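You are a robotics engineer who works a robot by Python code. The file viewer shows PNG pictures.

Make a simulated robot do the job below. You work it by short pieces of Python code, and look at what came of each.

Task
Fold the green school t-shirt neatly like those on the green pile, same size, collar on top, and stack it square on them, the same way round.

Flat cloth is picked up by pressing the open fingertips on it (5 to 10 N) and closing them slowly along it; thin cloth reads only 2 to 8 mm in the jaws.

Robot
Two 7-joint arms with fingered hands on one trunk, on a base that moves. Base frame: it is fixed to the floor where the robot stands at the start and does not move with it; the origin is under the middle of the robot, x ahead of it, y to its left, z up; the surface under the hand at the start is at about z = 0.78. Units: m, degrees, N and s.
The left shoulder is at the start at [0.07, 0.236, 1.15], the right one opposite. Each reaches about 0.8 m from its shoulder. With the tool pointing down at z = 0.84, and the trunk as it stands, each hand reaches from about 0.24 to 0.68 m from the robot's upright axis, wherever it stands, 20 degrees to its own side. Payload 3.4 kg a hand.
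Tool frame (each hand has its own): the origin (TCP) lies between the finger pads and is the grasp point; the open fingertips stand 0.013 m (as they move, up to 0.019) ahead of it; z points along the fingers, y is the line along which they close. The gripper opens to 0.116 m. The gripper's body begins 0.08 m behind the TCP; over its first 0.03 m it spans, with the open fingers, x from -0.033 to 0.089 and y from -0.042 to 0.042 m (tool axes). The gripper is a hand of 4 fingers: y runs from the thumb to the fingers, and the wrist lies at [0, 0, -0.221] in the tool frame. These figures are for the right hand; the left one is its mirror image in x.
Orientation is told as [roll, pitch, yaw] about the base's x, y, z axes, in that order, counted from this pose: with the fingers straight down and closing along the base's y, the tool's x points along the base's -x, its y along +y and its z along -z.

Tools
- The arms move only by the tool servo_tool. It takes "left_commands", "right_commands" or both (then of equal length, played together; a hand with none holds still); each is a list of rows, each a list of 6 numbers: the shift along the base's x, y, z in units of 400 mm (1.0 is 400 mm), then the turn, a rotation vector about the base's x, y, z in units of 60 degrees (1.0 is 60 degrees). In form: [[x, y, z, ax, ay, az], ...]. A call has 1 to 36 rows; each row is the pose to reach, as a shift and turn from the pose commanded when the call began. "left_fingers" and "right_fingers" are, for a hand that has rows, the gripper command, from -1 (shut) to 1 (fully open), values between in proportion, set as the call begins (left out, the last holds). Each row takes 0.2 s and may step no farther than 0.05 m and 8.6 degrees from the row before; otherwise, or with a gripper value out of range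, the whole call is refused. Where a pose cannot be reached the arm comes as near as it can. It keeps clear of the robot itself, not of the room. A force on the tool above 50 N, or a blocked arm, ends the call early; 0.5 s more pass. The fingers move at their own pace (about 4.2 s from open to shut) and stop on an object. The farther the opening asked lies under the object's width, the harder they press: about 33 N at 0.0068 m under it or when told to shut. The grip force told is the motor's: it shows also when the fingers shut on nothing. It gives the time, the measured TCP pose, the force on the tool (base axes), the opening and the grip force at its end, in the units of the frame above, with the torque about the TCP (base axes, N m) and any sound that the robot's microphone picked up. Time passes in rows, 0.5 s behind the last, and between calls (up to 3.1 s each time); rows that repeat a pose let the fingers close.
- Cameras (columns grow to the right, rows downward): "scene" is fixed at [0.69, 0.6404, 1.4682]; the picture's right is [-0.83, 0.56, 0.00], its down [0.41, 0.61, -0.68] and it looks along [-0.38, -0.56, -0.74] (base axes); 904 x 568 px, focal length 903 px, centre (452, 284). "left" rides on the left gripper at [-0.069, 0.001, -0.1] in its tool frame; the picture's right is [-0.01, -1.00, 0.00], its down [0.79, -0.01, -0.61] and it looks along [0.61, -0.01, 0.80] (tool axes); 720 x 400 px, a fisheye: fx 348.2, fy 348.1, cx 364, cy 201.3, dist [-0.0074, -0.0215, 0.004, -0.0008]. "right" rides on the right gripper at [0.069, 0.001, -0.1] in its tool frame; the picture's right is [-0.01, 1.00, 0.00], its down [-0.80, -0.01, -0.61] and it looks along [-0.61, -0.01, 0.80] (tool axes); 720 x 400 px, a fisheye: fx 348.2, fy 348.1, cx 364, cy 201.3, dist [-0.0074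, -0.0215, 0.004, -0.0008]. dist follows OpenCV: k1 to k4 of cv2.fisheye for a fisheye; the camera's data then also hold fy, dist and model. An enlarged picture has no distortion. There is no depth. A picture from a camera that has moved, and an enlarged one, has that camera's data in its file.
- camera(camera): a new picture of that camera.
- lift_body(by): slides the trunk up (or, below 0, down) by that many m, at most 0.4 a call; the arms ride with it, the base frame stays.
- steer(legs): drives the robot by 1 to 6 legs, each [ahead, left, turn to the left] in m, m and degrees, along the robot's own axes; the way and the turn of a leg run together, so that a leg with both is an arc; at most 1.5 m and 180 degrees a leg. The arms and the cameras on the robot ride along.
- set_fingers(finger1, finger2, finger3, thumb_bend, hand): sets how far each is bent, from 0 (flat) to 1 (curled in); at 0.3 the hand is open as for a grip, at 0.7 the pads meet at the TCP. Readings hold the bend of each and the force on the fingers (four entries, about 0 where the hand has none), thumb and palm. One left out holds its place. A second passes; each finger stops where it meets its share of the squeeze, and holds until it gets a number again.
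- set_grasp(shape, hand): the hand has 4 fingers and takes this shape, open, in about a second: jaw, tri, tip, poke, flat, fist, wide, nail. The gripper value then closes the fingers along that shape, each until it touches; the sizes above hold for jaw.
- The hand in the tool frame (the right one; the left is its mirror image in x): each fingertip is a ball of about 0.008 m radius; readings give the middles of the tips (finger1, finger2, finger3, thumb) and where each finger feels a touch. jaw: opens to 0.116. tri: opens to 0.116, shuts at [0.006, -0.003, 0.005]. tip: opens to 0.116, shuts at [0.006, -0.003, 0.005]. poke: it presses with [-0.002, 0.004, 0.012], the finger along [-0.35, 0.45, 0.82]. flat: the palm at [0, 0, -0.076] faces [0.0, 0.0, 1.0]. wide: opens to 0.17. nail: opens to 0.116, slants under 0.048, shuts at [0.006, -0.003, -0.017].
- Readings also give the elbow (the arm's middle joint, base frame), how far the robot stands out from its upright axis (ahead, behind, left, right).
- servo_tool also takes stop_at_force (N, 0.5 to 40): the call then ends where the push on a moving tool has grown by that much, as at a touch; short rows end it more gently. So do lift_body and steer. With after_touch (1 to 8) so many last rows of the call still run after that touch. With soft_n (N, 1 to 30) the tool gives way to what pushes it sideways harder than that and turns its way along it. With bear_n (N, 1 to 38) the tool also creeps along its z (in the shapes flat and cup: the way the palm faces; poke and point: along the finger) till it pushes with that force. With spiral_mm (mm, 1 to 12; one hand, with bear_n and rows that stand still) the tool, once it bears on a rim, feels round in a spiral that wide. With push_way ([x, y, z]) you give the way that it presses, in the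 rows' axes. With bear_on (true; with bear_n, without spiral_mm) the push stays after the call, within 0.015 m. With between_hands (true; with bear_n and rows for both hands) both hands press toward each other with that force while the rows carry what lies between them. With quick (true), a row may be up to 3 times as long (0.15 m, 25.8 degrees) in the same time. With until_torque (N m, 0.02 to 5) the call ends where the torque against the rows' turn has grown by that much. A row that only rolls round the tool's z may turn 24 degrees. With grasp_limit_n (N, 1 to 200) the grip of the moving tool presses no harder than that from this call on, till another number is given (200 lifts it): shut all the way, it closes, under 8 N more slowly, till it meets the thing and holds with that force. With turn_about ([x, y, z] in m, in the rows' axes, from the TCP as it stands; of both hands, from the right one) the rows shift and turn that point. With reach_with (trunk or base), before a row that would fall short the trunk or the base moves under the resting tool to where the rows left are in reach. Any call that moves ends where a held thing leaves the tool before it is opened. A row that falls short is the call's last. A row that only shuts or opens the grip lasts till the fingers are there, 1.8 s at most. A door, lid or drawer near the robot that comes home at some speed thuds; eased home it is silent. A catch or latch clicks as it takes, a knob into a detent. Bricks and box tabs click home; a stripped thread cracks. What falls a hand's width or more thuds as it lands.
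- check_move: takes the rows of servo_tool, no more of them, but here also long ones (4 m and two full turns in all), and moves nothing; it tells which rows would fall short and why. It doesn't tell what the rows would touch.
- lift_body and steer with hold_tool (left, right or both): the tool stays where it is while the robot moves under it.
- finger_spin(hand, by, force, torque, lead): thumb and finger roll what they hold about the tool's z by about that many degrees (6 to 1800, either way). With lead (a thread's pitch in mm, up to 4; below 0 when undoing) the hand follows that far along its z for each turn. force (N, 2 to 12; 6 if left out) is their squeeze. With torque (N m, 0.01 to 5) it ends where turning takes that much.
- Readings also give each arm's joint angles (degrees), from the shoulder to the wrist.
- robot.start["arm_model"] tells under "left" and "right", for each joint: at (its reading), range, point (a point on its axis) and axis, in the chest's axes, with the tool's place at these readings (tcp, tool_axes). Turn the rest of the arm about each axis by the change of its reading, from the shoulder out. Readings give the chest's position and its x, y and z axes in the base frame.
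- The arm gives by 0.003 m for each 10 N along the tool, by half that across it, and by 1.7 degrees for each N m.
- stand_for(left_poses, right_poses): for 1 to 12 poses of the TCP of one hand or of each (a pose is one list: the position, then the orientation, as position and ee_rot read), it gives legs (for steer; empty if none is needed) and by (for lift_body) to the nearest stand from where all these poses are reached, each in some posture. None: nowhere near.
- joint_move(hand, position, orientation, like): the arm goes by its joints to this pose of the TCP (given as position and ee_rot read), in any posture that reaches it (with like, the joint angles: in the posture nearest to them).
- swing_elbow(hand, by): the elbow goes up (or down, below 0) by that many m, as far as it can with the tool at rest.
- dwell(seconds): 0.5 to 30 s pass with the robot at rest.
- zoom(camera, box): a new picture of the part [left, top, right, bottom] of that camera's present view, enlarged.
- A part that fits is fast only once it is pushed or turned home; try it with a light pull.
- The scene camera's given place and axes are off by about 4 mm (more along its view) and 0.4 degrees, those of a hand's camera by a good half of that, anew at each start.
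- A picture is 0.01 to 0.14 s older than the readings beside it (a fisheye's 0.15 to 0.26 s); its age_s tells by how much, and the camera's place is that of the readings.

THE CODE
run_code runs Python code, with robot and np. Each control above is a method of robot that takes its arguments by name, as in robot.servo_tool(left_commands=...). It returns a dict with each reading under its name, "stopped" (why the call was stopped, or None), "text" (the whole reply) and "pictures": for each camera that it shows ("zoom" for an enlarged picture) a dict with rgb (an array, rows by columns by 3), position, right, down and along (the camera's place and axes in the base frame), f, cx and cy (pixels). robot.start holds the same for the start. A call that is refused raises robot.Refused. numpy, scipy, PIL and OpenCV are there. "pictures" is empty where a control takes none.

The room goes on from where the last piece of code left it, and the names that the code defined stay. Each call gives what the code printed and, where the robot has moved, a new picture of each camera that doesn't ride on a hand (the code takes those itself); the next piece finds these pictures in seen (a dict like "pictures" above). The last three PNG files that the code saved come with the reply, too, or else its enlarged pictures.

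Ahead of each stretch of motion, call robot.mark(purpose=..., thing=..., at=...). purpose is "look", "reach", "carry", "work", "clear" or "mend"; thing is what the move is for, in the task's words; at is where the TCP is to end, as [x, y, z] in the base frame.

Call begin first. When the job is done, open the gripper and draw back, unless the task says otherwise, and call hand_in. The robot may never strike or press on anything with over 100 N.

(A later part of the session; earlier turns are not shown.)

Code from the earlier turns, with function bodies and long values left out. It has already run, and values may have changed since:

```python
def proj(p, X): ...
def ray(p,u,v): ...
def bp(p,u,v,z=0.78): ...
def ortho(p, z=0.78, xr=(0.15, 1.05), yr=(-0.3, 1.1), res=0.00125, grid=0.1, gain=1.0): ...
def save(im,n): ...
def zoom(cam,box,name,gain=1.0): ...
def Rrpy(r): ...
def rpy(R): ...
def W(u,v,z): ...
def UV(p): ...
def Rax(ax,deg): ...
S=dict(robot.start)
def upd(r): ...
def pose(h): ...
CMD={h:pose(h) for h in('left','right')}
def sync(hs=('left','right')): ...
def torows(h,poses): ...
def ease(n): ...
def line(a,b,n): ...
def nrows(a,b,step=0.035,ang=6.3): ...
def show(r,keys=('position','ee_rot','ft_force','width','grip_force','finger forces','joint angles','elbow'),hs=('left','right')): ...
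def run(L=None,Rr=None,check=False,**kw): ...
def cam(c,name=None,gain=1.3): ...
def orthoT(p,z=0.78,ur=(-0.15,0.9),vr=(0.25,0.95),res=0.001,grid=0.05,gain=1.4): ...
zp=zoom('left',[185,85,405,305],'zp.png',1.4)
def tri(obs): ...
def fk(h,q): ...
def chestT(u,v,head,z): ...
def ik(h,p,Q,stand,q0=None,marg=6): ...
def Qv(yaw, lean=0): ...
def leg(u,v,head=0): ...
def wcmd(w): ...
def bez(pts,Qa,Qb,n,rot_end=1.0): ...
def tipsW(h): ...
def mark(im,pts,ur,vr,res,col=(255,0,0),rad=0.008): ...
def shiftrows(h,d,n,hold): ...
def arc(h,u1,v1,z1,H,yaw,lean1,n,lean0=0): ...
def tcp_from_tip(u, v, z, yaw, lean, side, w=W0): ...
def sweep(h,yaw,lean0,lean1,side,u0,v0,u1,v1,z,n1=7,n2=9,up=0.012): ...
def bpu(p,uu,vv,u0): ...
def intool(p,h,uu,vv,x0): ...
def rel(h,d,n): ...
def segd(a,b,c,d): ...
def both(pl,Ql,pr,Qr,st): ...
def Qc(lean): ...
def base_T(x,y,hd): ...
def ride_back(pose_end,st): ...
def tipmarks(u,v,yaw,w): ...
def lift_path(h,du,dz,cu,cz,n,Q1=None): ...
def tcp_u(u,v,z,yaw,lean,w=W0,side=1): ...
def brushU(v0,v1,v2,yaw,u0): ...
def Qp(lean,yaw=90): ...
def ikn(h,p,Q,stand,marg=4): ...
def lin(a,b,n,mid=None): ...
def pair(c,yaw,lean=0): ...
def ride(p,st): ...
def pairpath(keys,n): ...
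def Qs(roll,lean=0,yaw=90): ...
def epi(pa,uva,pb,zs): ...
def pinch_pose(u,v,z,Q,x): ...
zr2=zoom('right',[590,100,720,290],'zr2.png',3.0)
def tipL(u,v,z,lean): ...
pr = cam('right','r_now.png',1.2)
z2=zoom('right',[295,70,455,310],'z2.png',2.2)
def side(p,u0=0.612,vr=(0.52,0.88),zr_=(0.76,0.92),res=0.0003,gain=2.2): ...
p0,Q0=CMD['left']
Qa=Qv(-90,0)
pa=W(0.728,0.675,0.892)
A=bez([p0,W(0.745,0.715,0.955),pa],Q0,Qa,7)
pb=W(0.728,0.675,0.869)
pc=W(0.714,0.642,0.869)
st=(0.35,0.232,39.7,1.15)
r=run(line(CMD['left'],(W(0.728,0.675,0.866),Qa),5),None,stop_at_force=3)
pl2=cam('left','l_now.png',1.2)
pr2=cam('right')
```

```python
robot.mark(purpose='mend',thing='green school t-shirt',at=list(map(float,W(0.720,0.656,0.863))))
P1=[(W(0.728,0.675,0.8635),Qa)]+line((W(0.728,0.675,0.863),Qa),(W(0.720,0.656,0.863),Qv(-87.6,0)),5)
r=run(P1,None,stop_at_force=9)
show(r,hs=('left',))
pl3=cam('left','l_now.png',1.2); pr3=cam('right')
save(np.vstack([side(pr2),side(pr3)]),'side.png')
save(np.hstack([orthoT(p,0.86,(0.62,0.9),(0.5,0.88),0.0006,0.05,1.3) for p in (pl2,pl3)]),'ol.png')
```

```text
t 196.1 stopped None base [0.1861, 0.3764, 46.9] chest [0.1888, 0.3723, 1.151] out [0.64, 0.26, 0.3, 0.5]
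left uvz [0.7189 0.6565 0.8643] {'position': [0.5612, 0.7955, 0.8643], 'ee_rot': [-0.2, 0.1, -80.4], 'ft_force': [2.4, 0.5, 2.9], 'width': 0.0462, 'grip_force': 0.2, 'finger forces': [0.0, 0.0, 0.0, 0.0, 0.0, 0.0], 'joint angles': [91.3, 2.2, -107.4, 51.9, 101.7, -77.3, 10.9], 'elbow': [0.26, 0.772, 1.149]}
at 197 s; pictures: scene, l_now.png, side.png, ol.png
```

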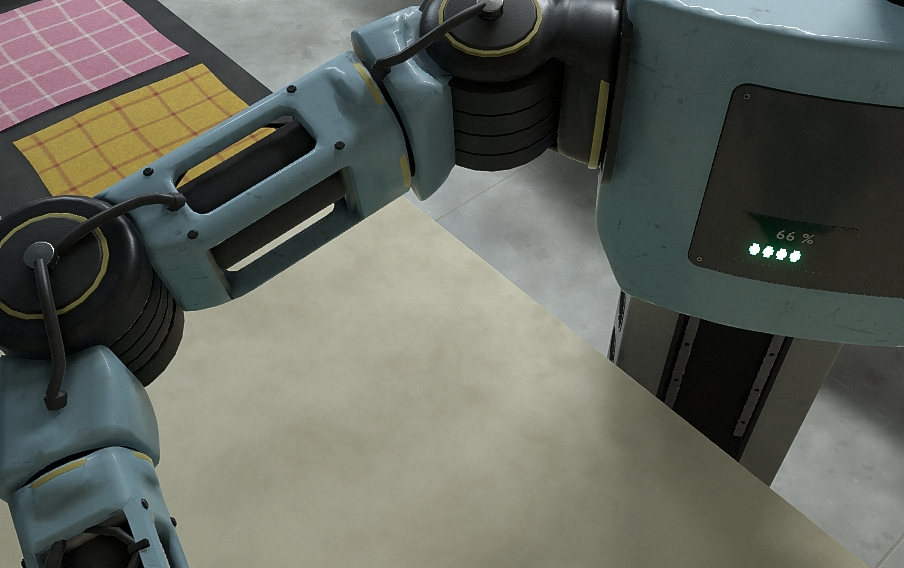

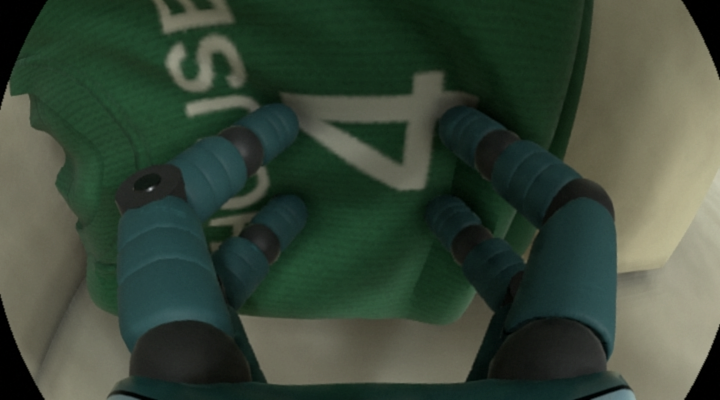

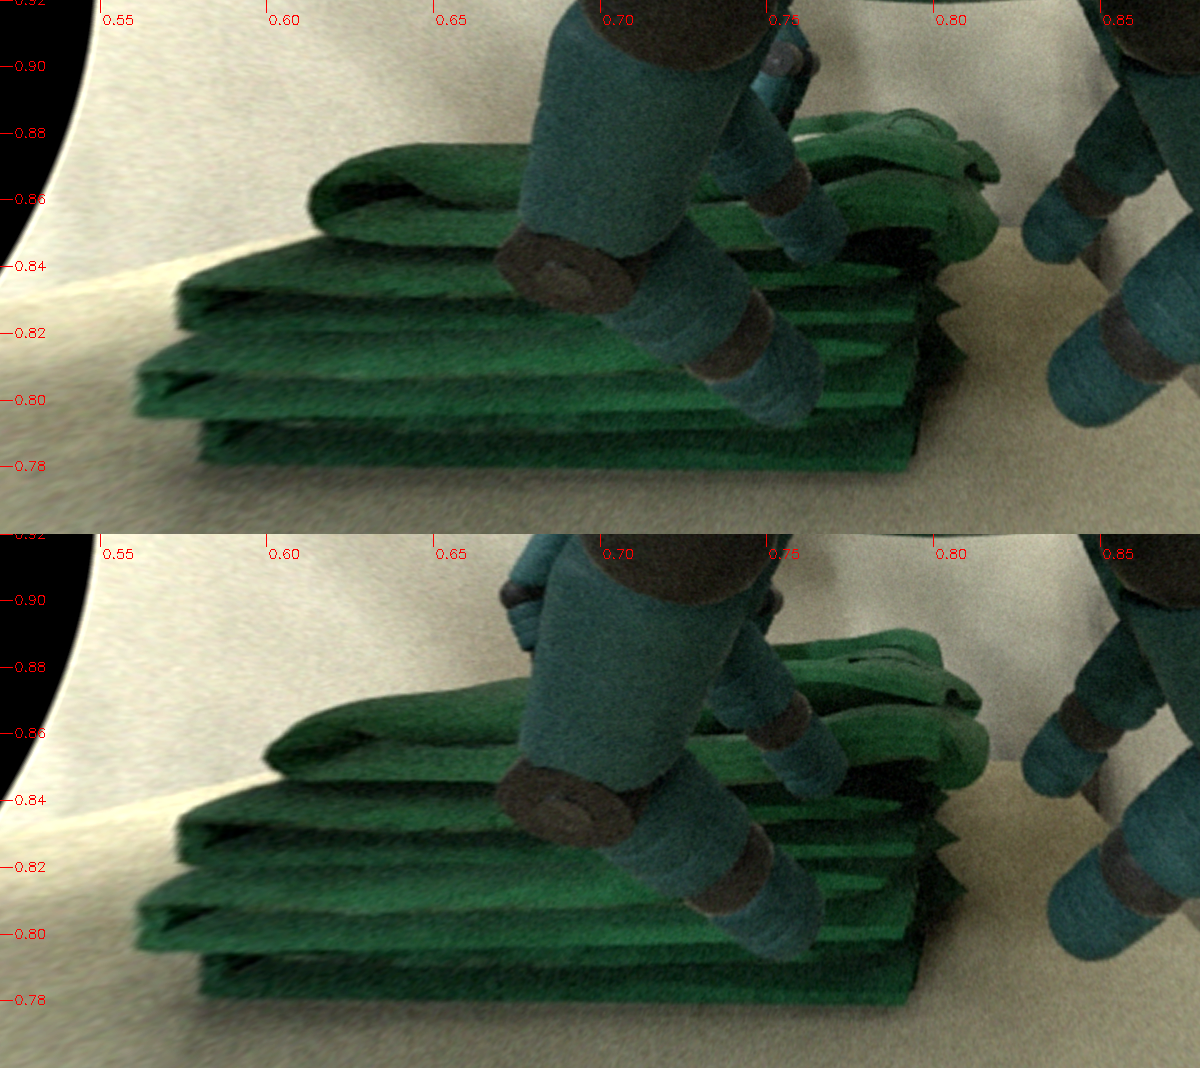

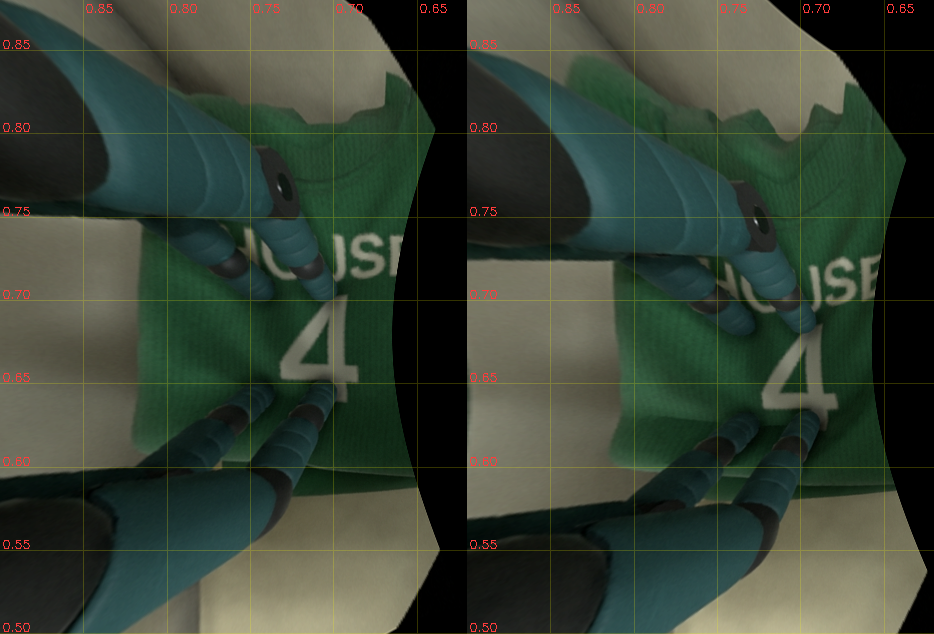

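```python
z1b=zoom('right',[590,100,720,290],'z1.png',2.2)
z2b=zoom('right',[295,110,475,330],'z2.png',2.2)
z3b=zoom('left',[10,60,270,340],'z3.png',1.4)
r=robot.camera(camera='left'); print(r['text'][:1500])
show(S,hs=('left',)); print(np.array([UV(t) for t in tipsW('left')]).round(4))
```

```text
taken
t 196.1 stopped None base [0.1861, 0.3764, 46.9] chest [0.1888, 0.3723, 1.151] out [0.64, 0.26, 0.3, 0.5]
left uvz [0.7189 0.6565 0.8643] {'position': [0.5612, 0.7955, 0.8643], 'ee_rot': [-0.2, 0.1, -80.4], 'ft_force': [2.4, 0.5, 2.9], 'width': 0.0462, 'grip_force': 0.2, 'finger forces': [0.0, 0.0, 0.0, 0.0, 0.0, 0.0], 'joint angles': [91.3, 2.2, -107.4, 51.9, 101.7, -77.3, 10.9], 'elbow': [0.26, 0.772, 1.149]}
[[0.7009 0.6877 0.8599]
 [0.7393 0.6856 0.8598]
 [0.7363 0.6242 0.8593]
 [0.6991 0.6264 0.8608]]
at 198 s; pictures: z1.png, z2.png, z3.png
```

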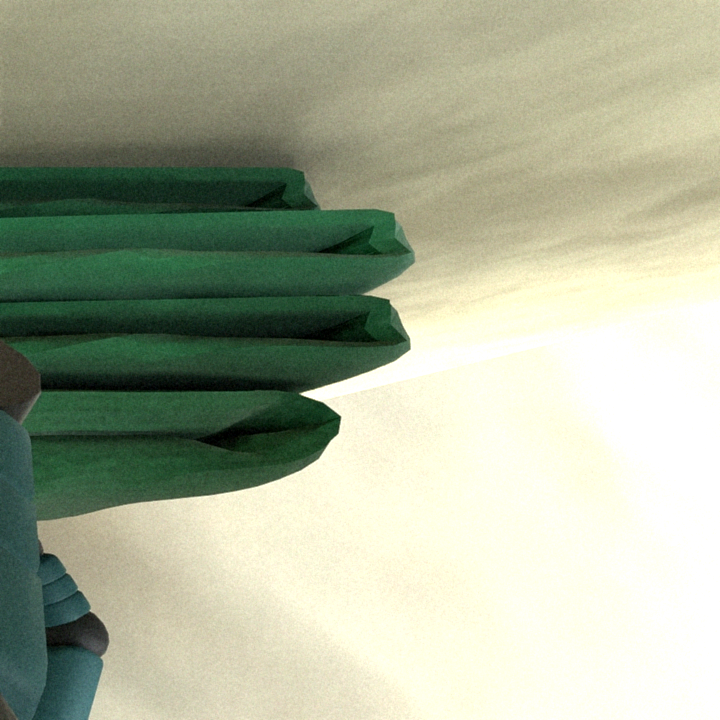

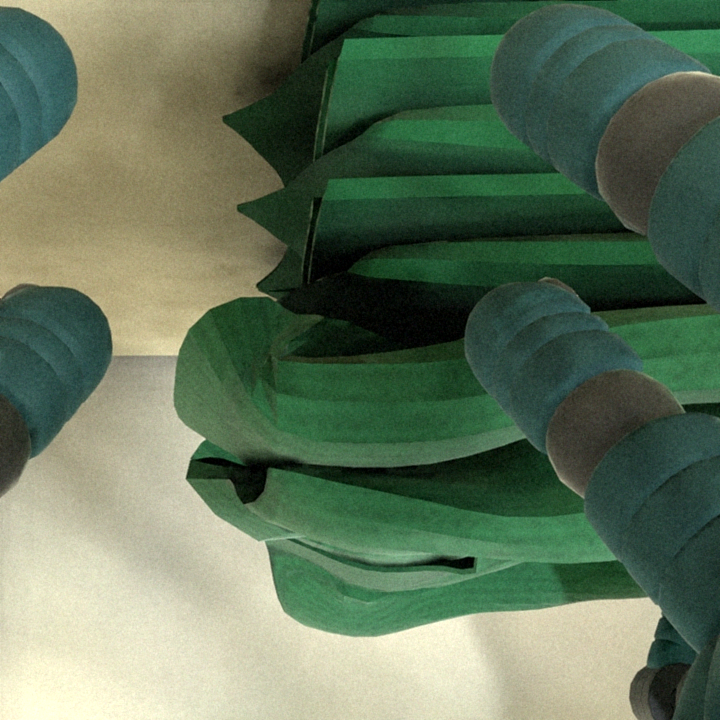

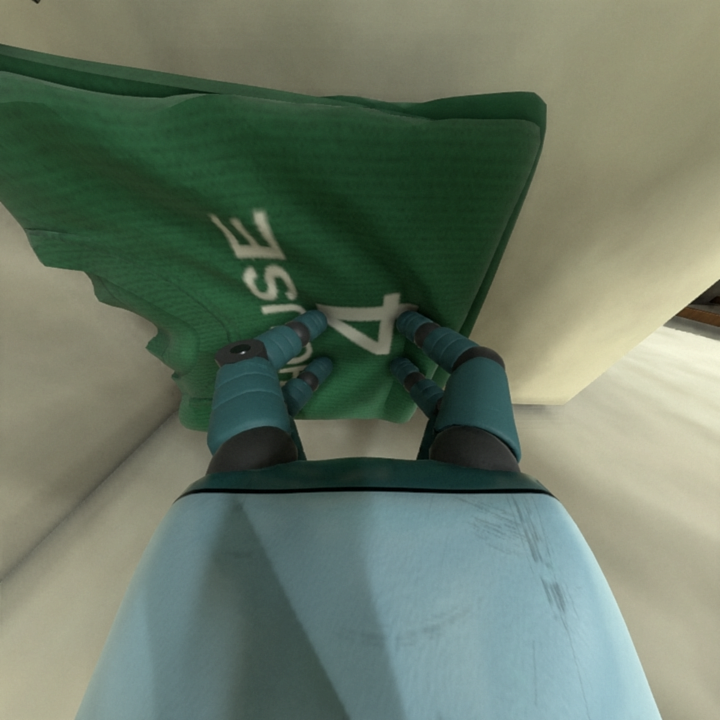

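```python
print({k:(v if k!='rgb' else None) for k,v in z3b.items()})
save(np.hstack([orthoT(z3b,z,(0.56,0.88),(0.5,0.88),0.0006,0.05,1.4) for z in (0.835,0.86)]),'ol.png')
for nm,(x,y),z in (('mine fold R',(538,125),0.853),('mine fold mid',(470,310),0.855),('mine fold L',(412,418),0.855),('pile fold R',(546,98),0.81),('pile fold mid',(485,310),0.81),('L shoulder',(182,425),0.88),('neck R',(38,255),0.875),('R edge mid',(300,104),0.865)):
    print(nm,UV(bp(z3b,x,y,z)).round(3))
```

```text
{'position': array([0.5745, 0.7275, 0.9644]), 'right': array([-0.9846, -0.175 ,  0.0052]), 'down': array([-0.1358,  0.7821,  0.6082]), 'along': array([-0.1104,  0.5982, -0.7937]), 'f': 167.9, 'cx': 359.9, 'cy': 359.9, 'age_s': 0.216, 'rgb': None}
mine fold R [0.612 0.59  0.853]
mine fold mid [0.688 0.585 0.855]
mine fold L [0.813 0.594 0.855]
pile fold R [0.589 0.565 0.81 ]
pile fold mid [0.703 0.539 0.81 ]
L shoulder [0.795 0.812 0.88 ]
neck R [0.665 0.805 0.875]
R edge mid [0.616 0.683 0.865]
at 198 s; pictures: ol.png
```

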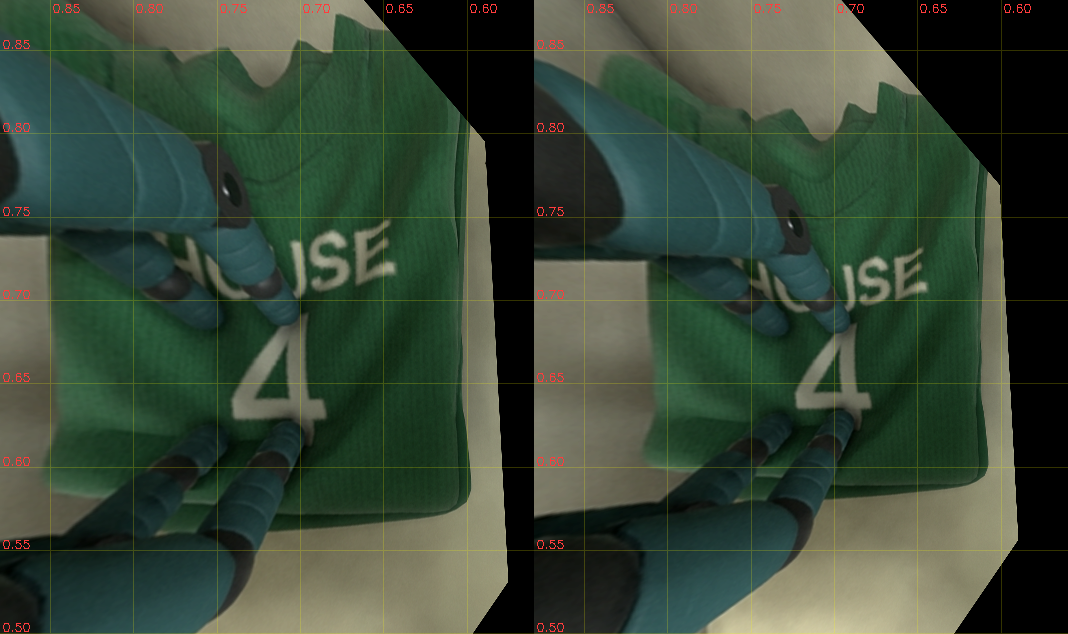

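```python
robot.mark(purpose='mend',thing='green school t-shirt',at=list(map(float,W(0.716,0.637,0.858))))
a=CMD['left']
P2=[a]*4+line(a,(W(0.716,0.637,0.863),Qv(-86.5,0)),7)
r=run(P2,None,bear_n=7)
show(r,hs=('left',))
def wide(name=None): 
    p=robot.zoom(camera='left',box=[10,60,270,340])['pictures']['zoom']
    if name: save(np.clip(p['rgb']*1.4,0,255).astype(np.uint8),name)
    return p
w4=wide('l_now.png'); pr4=cam('right')
save(np.vstack([side(pr3),side(pr4)]),'side.png')
save(np.hstack([orthoT(p,0.86,(0.56,0.88),(0.5,0.88),0.0006,0.05,1.4) for p in (z3b,w4)]),'ol.png')
```

```text
t 200.4 stopped None base [0.1861, 0.3764, 46.9] chest [0.1888, 0.372, 1.151] out [0.64, 0.26, 0.32, 0.5]
left uvz [0.7149 0.6383 0.8629] {'position': [0.5437, 0.7893, 0.8629], 'ee_rot': [0.3, 0.0, -79.4], 'ft_force': [4.7, 1.0, 5.7], 'width': 0.046, 'grip_force': 0.0, 'finger forces': [0.0, 0.1, 0.0, 0.1, 0.1, 0.0], 'joint angles': [92.5, 7.6, -107.6, 62.0, 100.3, -75.6, 16.5], 'elbow': [0.242, 0.79, 1.154]}
at 201 s; pictures: scene, l_now.png, side.png, ol.png
```

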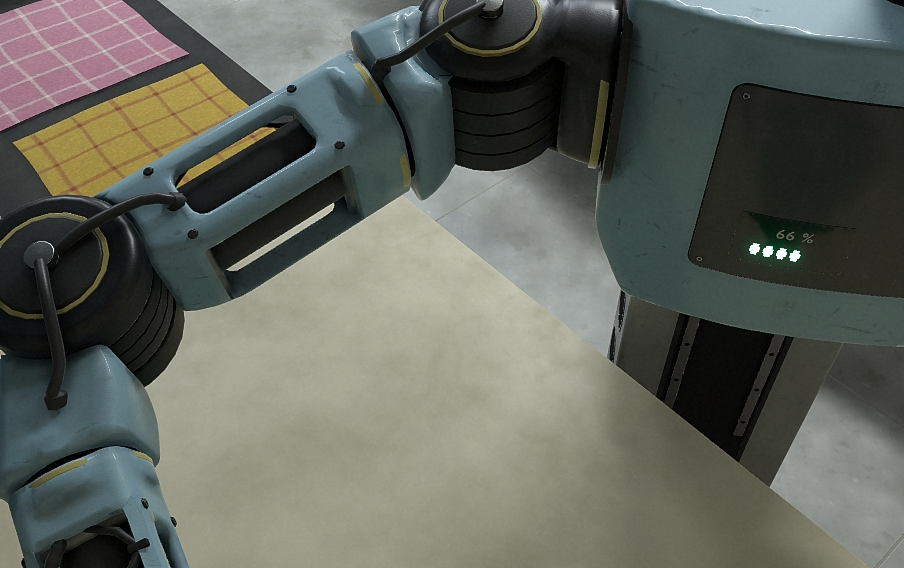

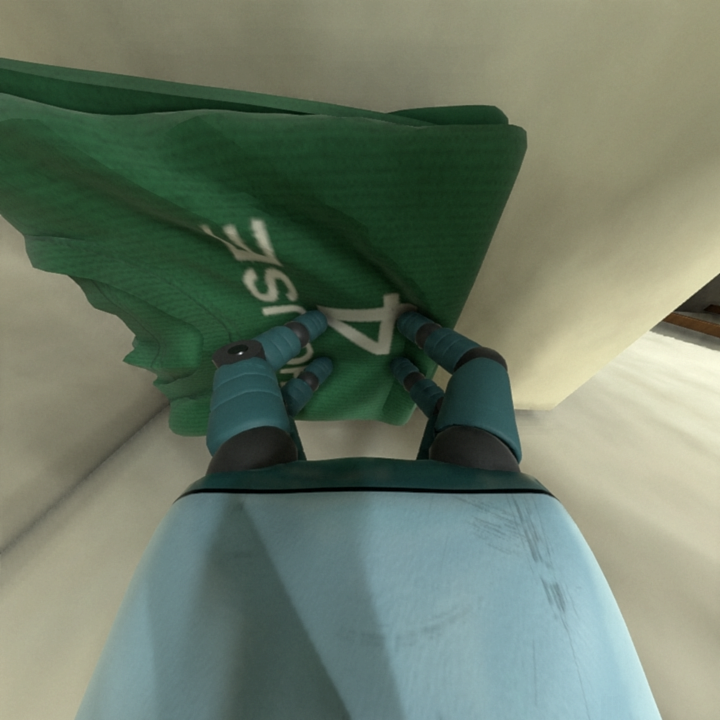

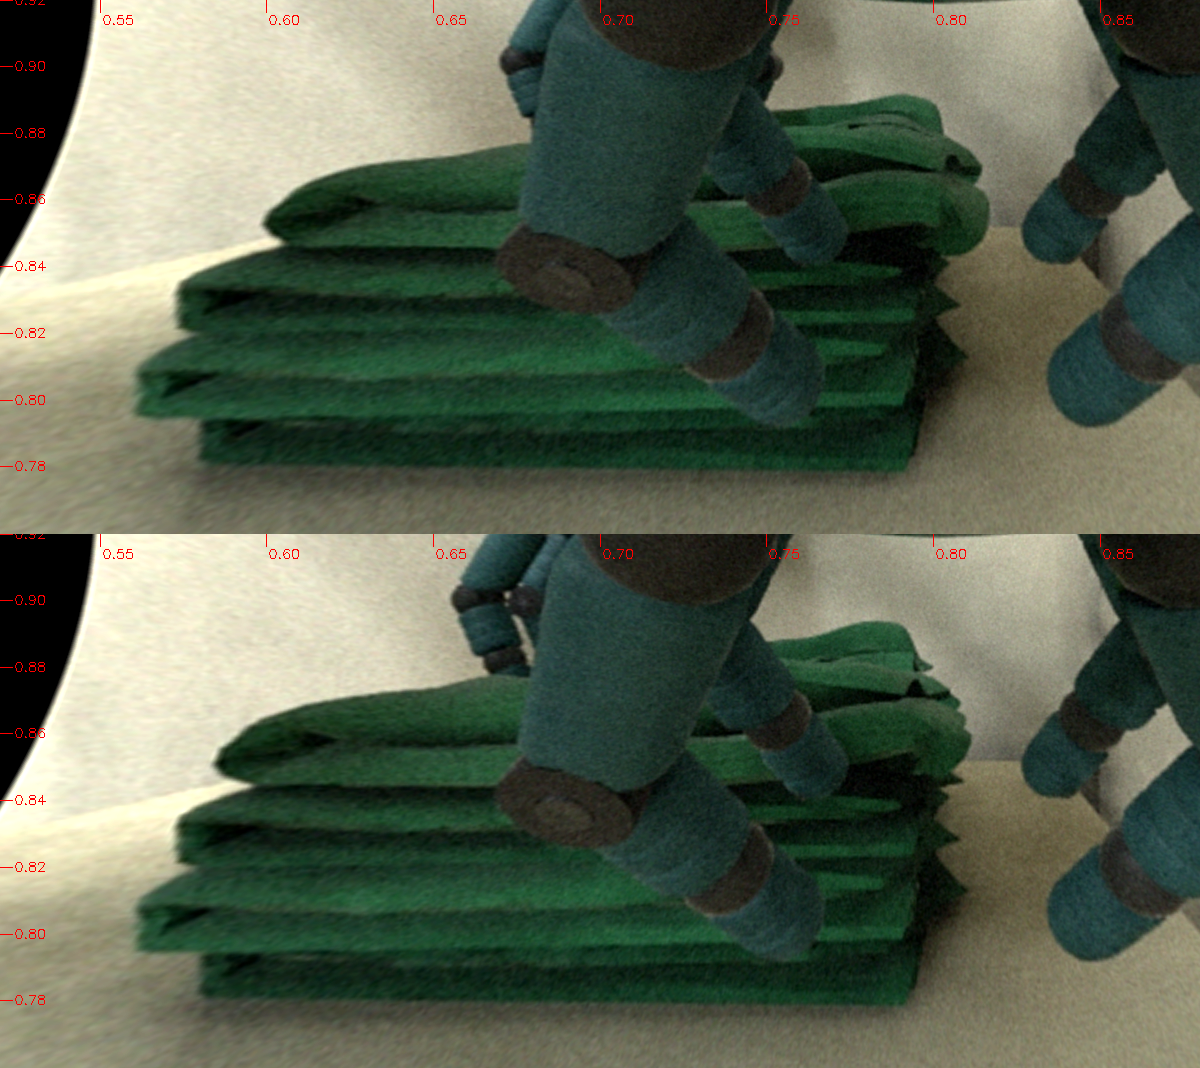

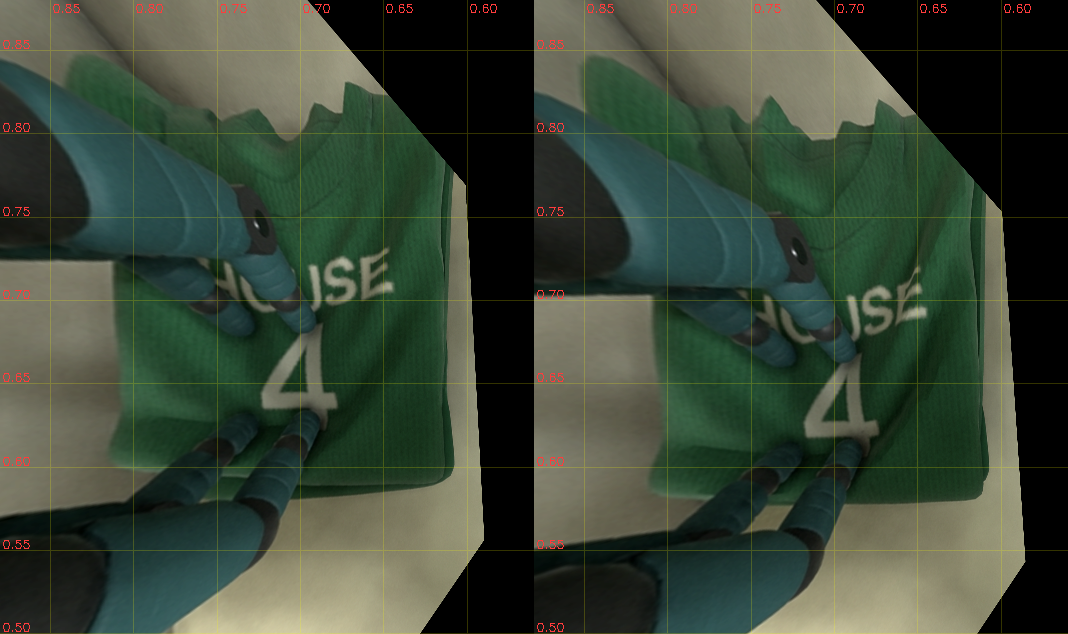

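```python
z2c=zoom('right',[300,165,420,310],'z2.png',2.4)
def side2(p): return side(p,0.62,(0.74,0.84),(0.825,0.905),0.00016,2.8)
save(np.vstack([np.hstack([side2(z2),side2(z2b)]),np.hstack([side2(z2c),side2(zr2)])]),'side.png')
```

```text
at 202 s; pictures: z2.png, side.png
```

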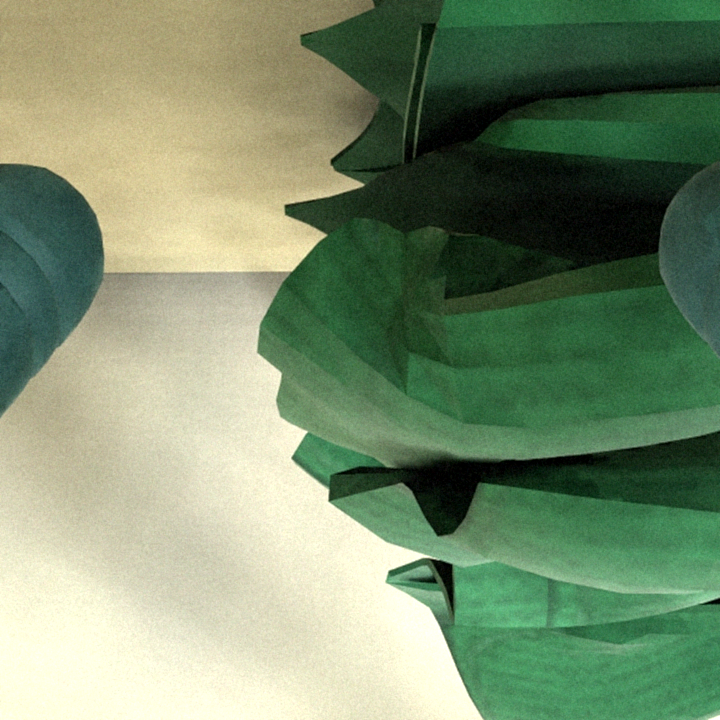

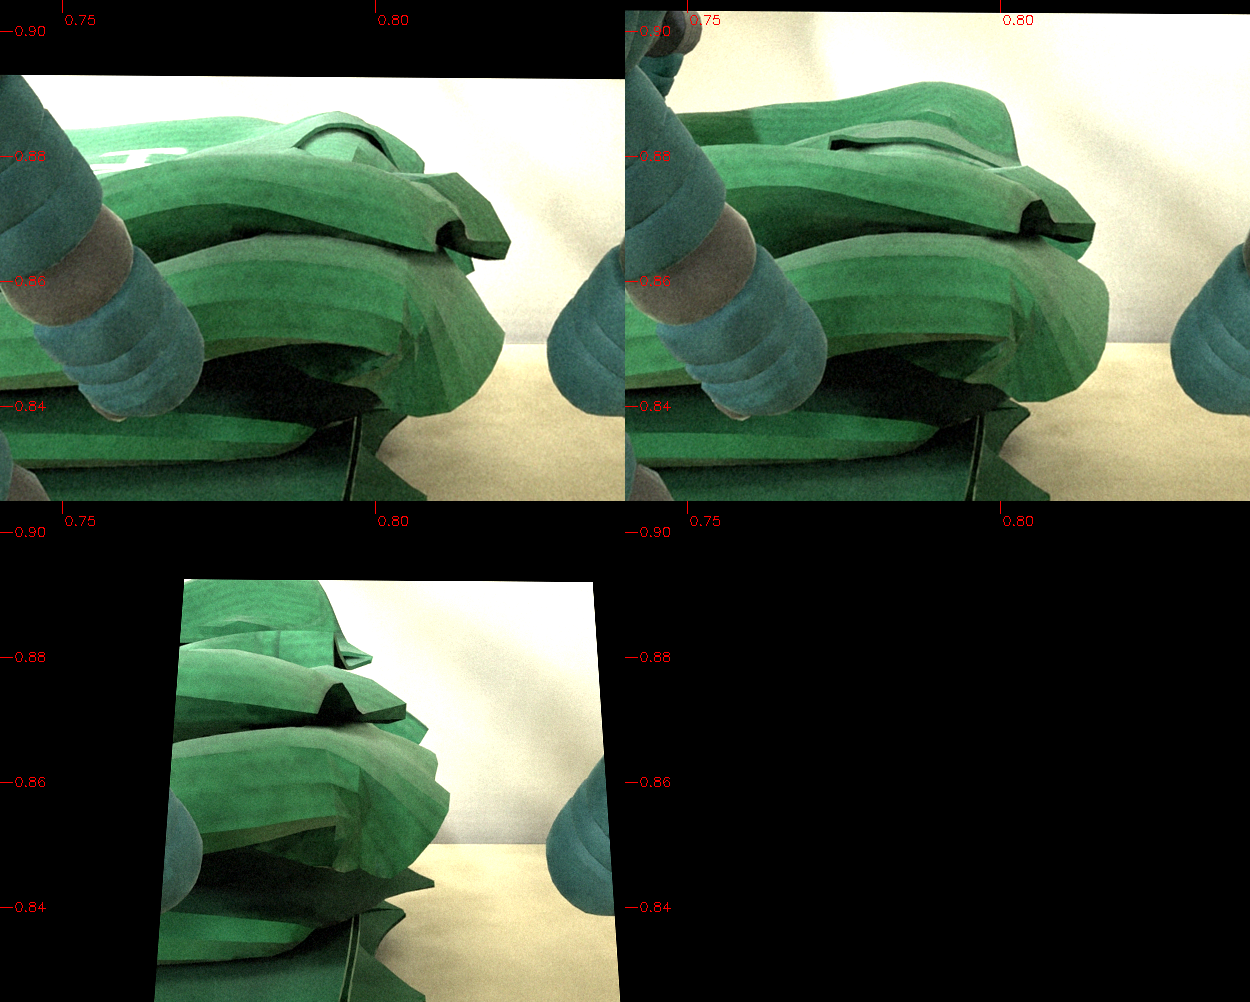

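```python
robot.mark(purpose='mend',thing='green school t-shirt',at=list(map(float,W(0.714,0.626,0.862))))
a=CMD['left']
r=run(line(a,(W(0.714,0.626,UV(a[0])[2]),Qv(-86.5,0)),5),None,bear_n=7)
show(r,hs=('left',))
robot.mark(purpose='clear',thing='green school t-shirt',at=list(map(float,W(0.69,0.665,1.0))))
a=CMD['left']; u,v,z=UV(a[0])
r=run(bez([a[0],W(u,v,0.93),W(u,v,0.96),W(0.69,0.665,1.0)],a[1],Qv(-90,0),9),None)
show(r,hs=('left',))
w5=wide(); l5b=cam('left','l_now.png',1.2); pr5=cam('right')
save(np.vstack([side(pr4),side(pr5)]),'side.png')
save(np.hstack([orthoT(zp,0.835,(0.56,0.88),(0.5,0.88),0.0006,0.05,1.3),orthoT(w5,0.865,(0.56,0.88),(0.5,0.88),0.0006,0.05,1.4)]),'ol.png')
```

```text
t 203.1 stopped None base [0.1862, 0.3764, 46.9] chest [0.1887, 0.372, 1.151] out [0.64, 0.26, 0.33, 0.5]
left uvz [0.7136 0.6265 0.863 ] {'position': [0.5321, 0.7865, 0.863], 'ee_rot': [0.1, 0.1, -79.4], 'ft_force': [4.7, 0.7, 6.4], 'width': 0.0454, 'grip_force': 0.1, 'finger forces': [0.0, 0.1, 0.0, 0.0, 0.0, 0.0], 'joint angles': [93.1, 10.2, -107.8, 66.9, 99.6, -75.3, 18.7], 'elbow': [0.232, 0.798, 1.157]}
t 206.3 stopped None base [0.1861, 0.3764, 46.9] chest [0.1886, 0.3724, 1.1521] out [0.64, 0.26, 0.29, 0.5]
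left uvz [0.6906 0.6636 0.9966] {'position': [0.5718, 0.7683, 0.9966], 'ee_rot': [-0.6, -0.1, -82.5], 'ft_force': [0.3, 0.0, 0.0], 'width': 0.0451, 'grip_force': 0.0, 'finger forces': [0.0, 0.1, 0.1, 0.1, 0.1, 0.0], 'joint angles': [102.7, -0.4, -99.4, 50.8, 105.9, -91.2, 11.0], 'elbow': [0.266, 0.758, 1.208]}
at 206 s; pictures: scene, l_now.png, side.png, ol.png
```

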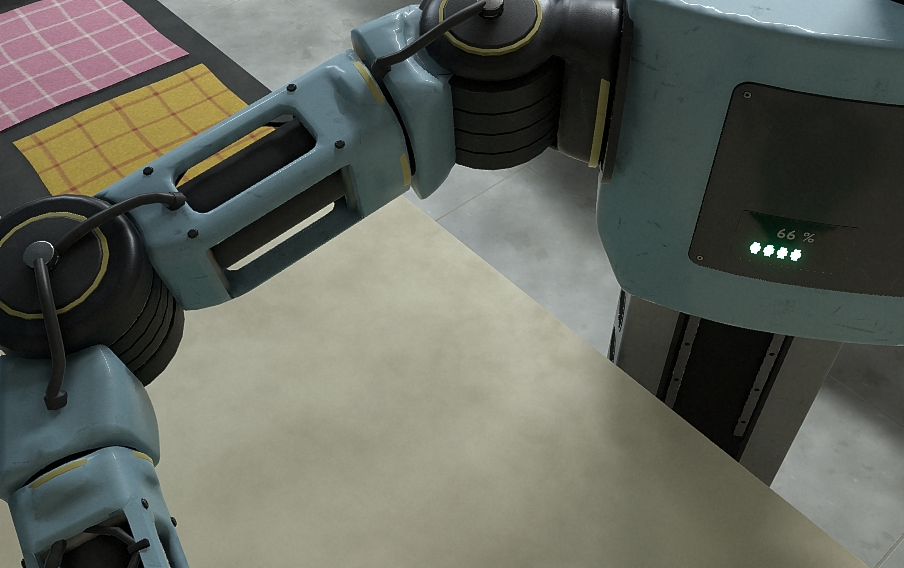

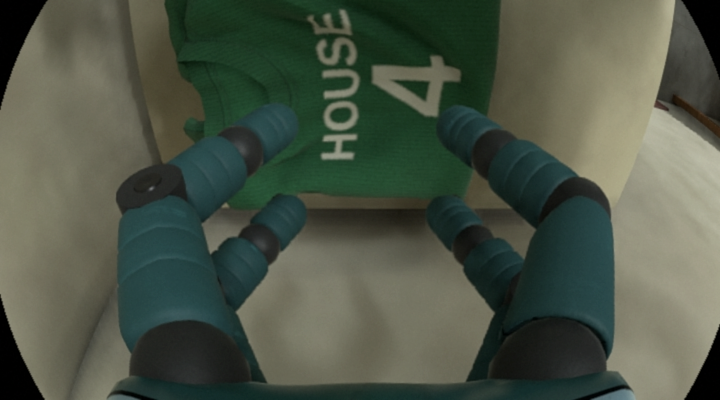

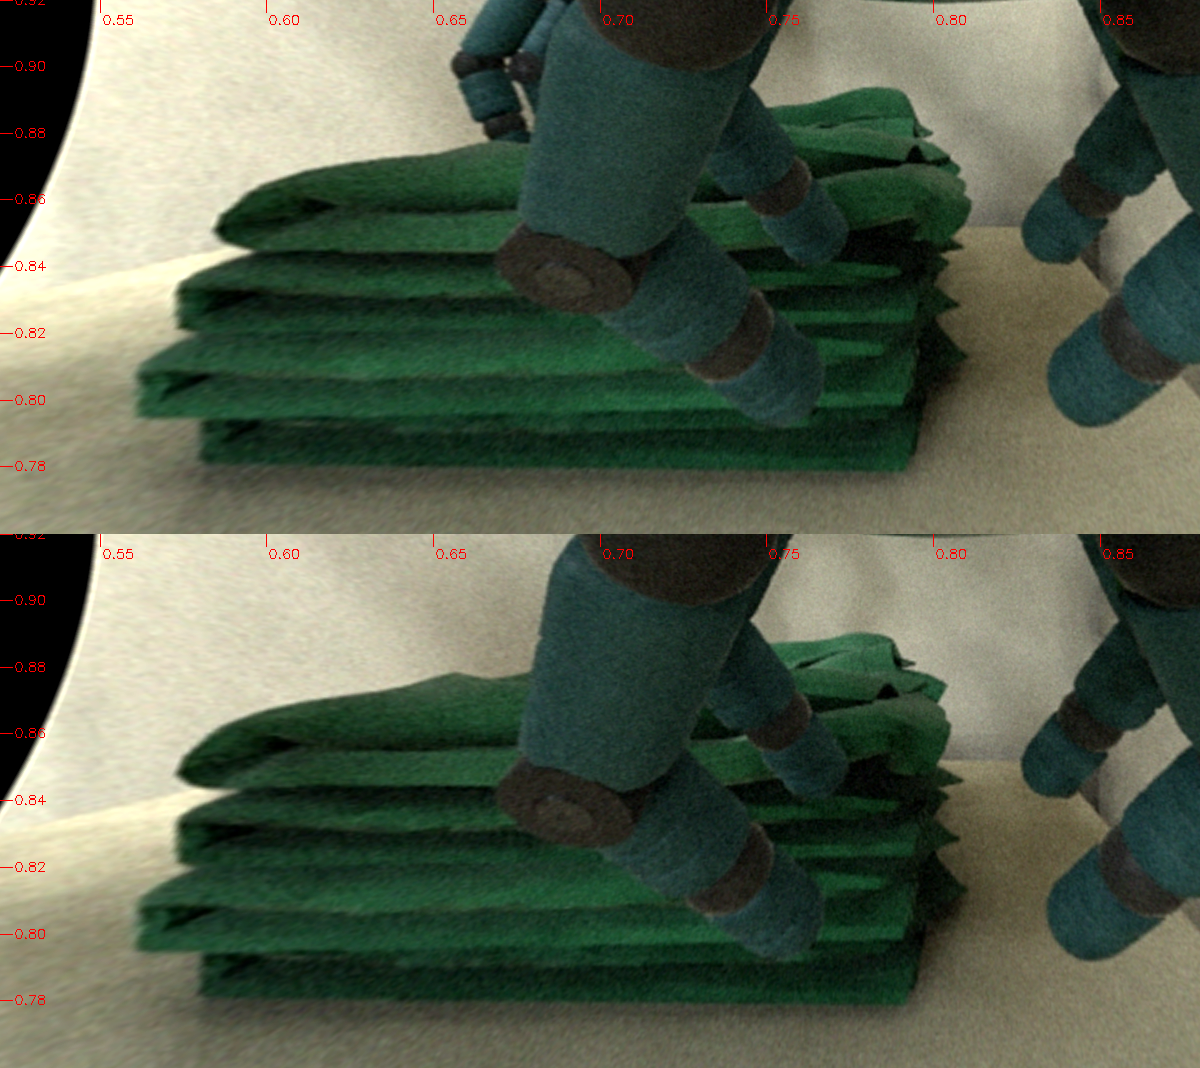

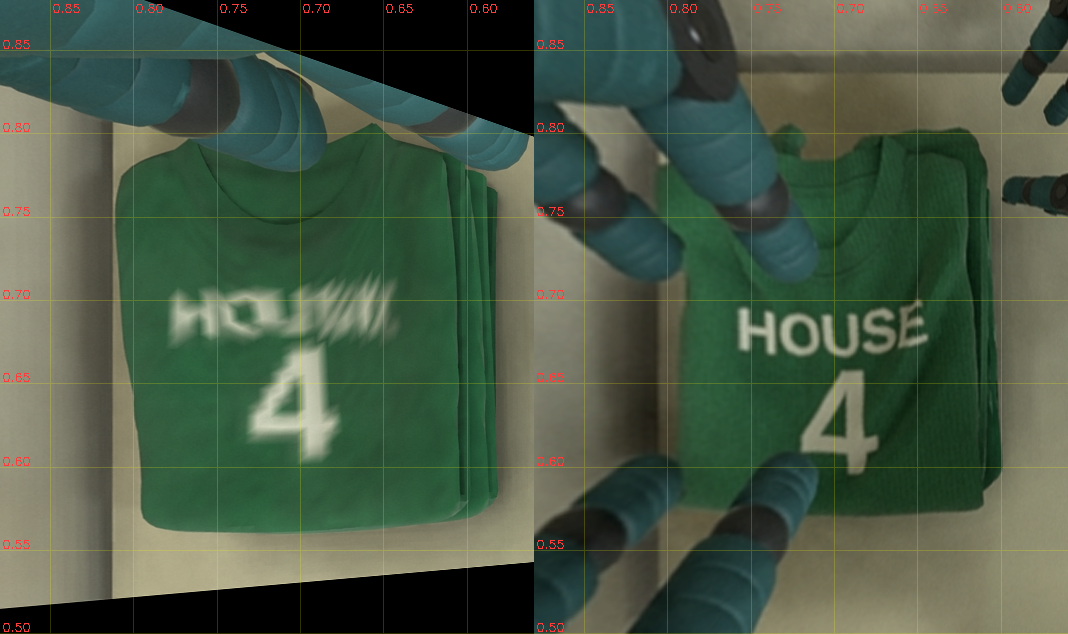

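```python
za_=zoom('left',[170,0,500,220],'z1.png',1.4)
zb_=zoom('right',[300,150,480,330],'z2.png',2.3)
save(np.clip(w5['rgb']*1.4,0,255).astype(np.uint8),'z3.png')
```

```text
at 206 s; pictures: z1.png, z2.png, z3.png
```

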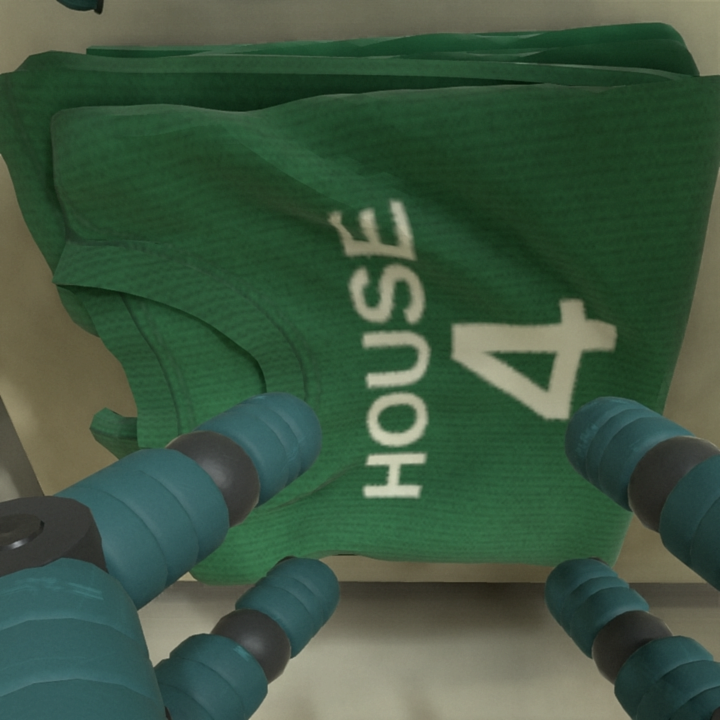

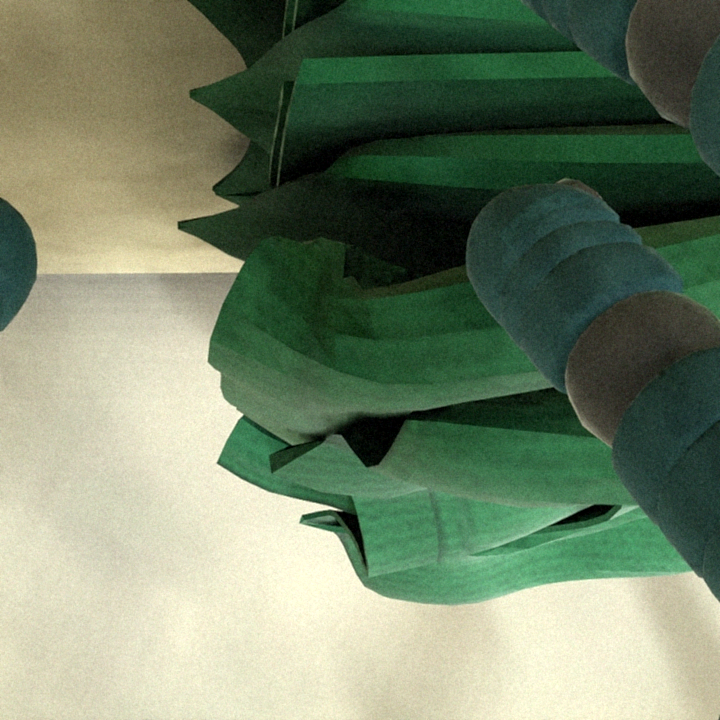

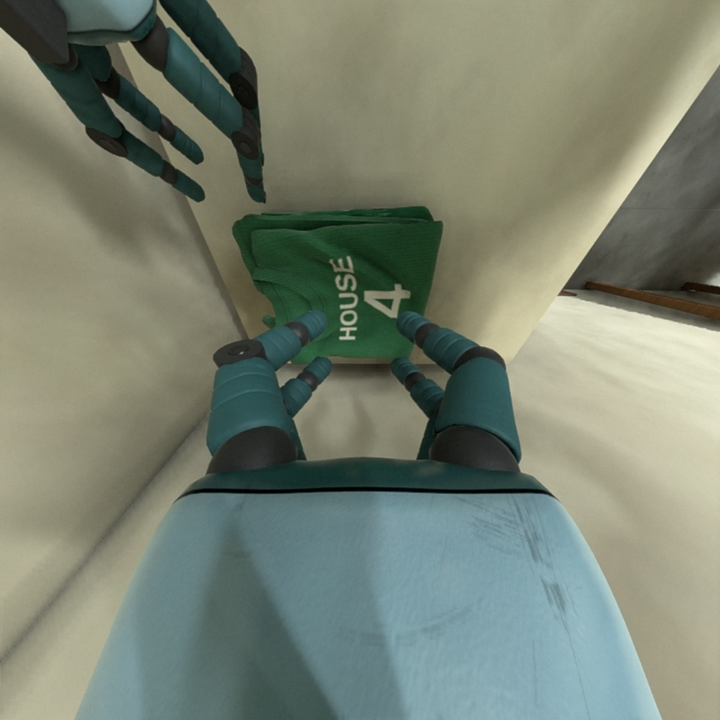

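```python
aL=CMD['left']; aR=CMD['right']
eL=(W(0.51,0.665,1.01),Qv(-90,0)); eR=(W(0.27,0.72,0.97),Qs(12,0))
n=14
L=bez([aL[0],W(0.62,0.67,1.012),eL[0]],aL[1],eL[1],n)
Rr=bez([aR[0],W(0.50,0.78,0.91),W(0.38,0.74,0.96),eR[0]],aR[1],eR[1],n)
for i in (0,4,7,10,13):
    both(UV(L[i][0]),L[i][1],UV(Rr[i][0]),Rr[i][1],st)
r=run(L,Rr,check=True)
```

```text
(0.35, 0.232, 39.7, 1.15) L [ 104.   -2. -101.   50.  108.  -90.   11.] 0.0 [0.71 0.36 1.21] R [  90.   54. -108.   92.  100.  -40. -109.] 0.0 [0.17 0.71 1.14] gap 0.273
(0.35, 0.232, 39.7, 1.15) L [ 105.   -6. -100.   53.  109.  -90.   17.] 0.0 [0.7  0.37 1.22] R [  95.   70. -104.  108.   95.  -54. -104.] 0.0 [0.1  0.69 1.15] gap 0.27
(0.35, 0.232, 39.7, 1.15) L [106. -10. -98.  54. 109. -90.  23.] 0.0 [0.68 0.38 1.22] R [  99.   85. -100.  121.   96.  -69. -105.] 0.0 [0.04 0.65 1.15] gap 0.273
(0.35, 0.232, 39.7, 1.15) L [106. -14. -97.  54. 110. -90.  28.] 0.0 [0.66 0.39 1.22] R [ 102.   99.  -96.  129.   98.  -81. -110.] 0.0 [-0.01  0.6   1.14] gap 0.283
(0.35, 0.232, 39.7, 1.15) L [107. -18. -97.  54. 110. -90.  31.] 0.0 [0.64 0.39 1.22] R [ 103.  108.  -93.  132.   98.  -89. -115.] 0.0 [-0.03  0.56  1.14] gap 0.291
every row is in reach
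left fingertips at the last pose, as now bent (base frame): [[0.626, 0.575, 1.002], [0.621, 0.613, 1.003], [0.561, 0.605, 1.002], [0.567, 0.568, 1.002]]
right fingertips at the last pose, as now bent (base frame): [[0.653, 0.336, 0.962], [0.648, 0.373, 0.969], [0.709, 0.381, 0.969], [0.713, 0.344, 0.961]]
at 206 s; pictures: scene
```

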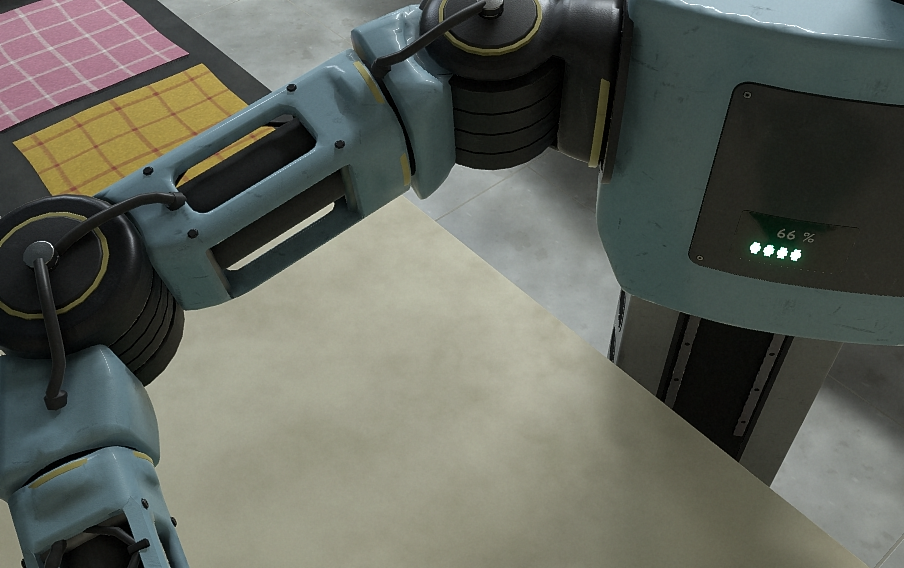

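```python
robot.mark(purpose='clear',thing='green school t-shirt',at=list(map(float,eL[0])))
r=run(L,Rr,left_fingers=1,right_fingers=1)
show(r)
l6b=cam('left','l_now.png',1.2)
zf=zoom('left',[250,60,480,260],'z1.png',1.35)
save(np.hstack([orthoT(zp,0.835,(0.56,0.88),(0.5,0.88),0.0006,0.05,1.3),orthoT(zf,0.862,(0.56,0.88),(0.5,0.88),0.0006,0.05,1.35)]),'ol.png')
```

```text
t 209.6 stopped None base [0.1861, 0.3764, 46.9] chest [0.1883, 0.3702, 1.1508] out [0.52, 0.26, 0.3, 0.57]
left uvz [0.5108 0.6636 1.0069] {'position': [0.5944, 0.5899, 1.0069], 'ee_rot': [-0.6, 0.0, -82.5], 'ft_force': [0.9, 0.0, 0.0], 'width': 0.1155, 'grip_force': 0.0, 'finger forces': [0.1, 0.1, 0.1, 0.1, 0.0, 0.1], 'joint angles': [105.9, -16.6, -95.6, 55.1, 108.5, -90.9, 31.7], 'elbow': [0.305, 0.69, 1.218]}
right uvz [0.2688 0.7202 0.9703] {'position': [0.6808, 0.3569, 0.9703], 'ee_rot': [0.2, -12.3, 97.0], 'ft_force': [-0.3, 0.5, -0.5], 'width': 0.1155, 'grip_force': 0.1, 'finger forces': [0.1, 0.1, 0.0, 0.0, 0.0, 0.1], 'joint angles': [90.8, 108.2, -82.8, 132.6, 100.6, -85.0, -115.5], 'elbow': [0.561, 0.034, 1.154]}
at 210 s; pictures: scene, l_now.png, z1.png, ol.png
```

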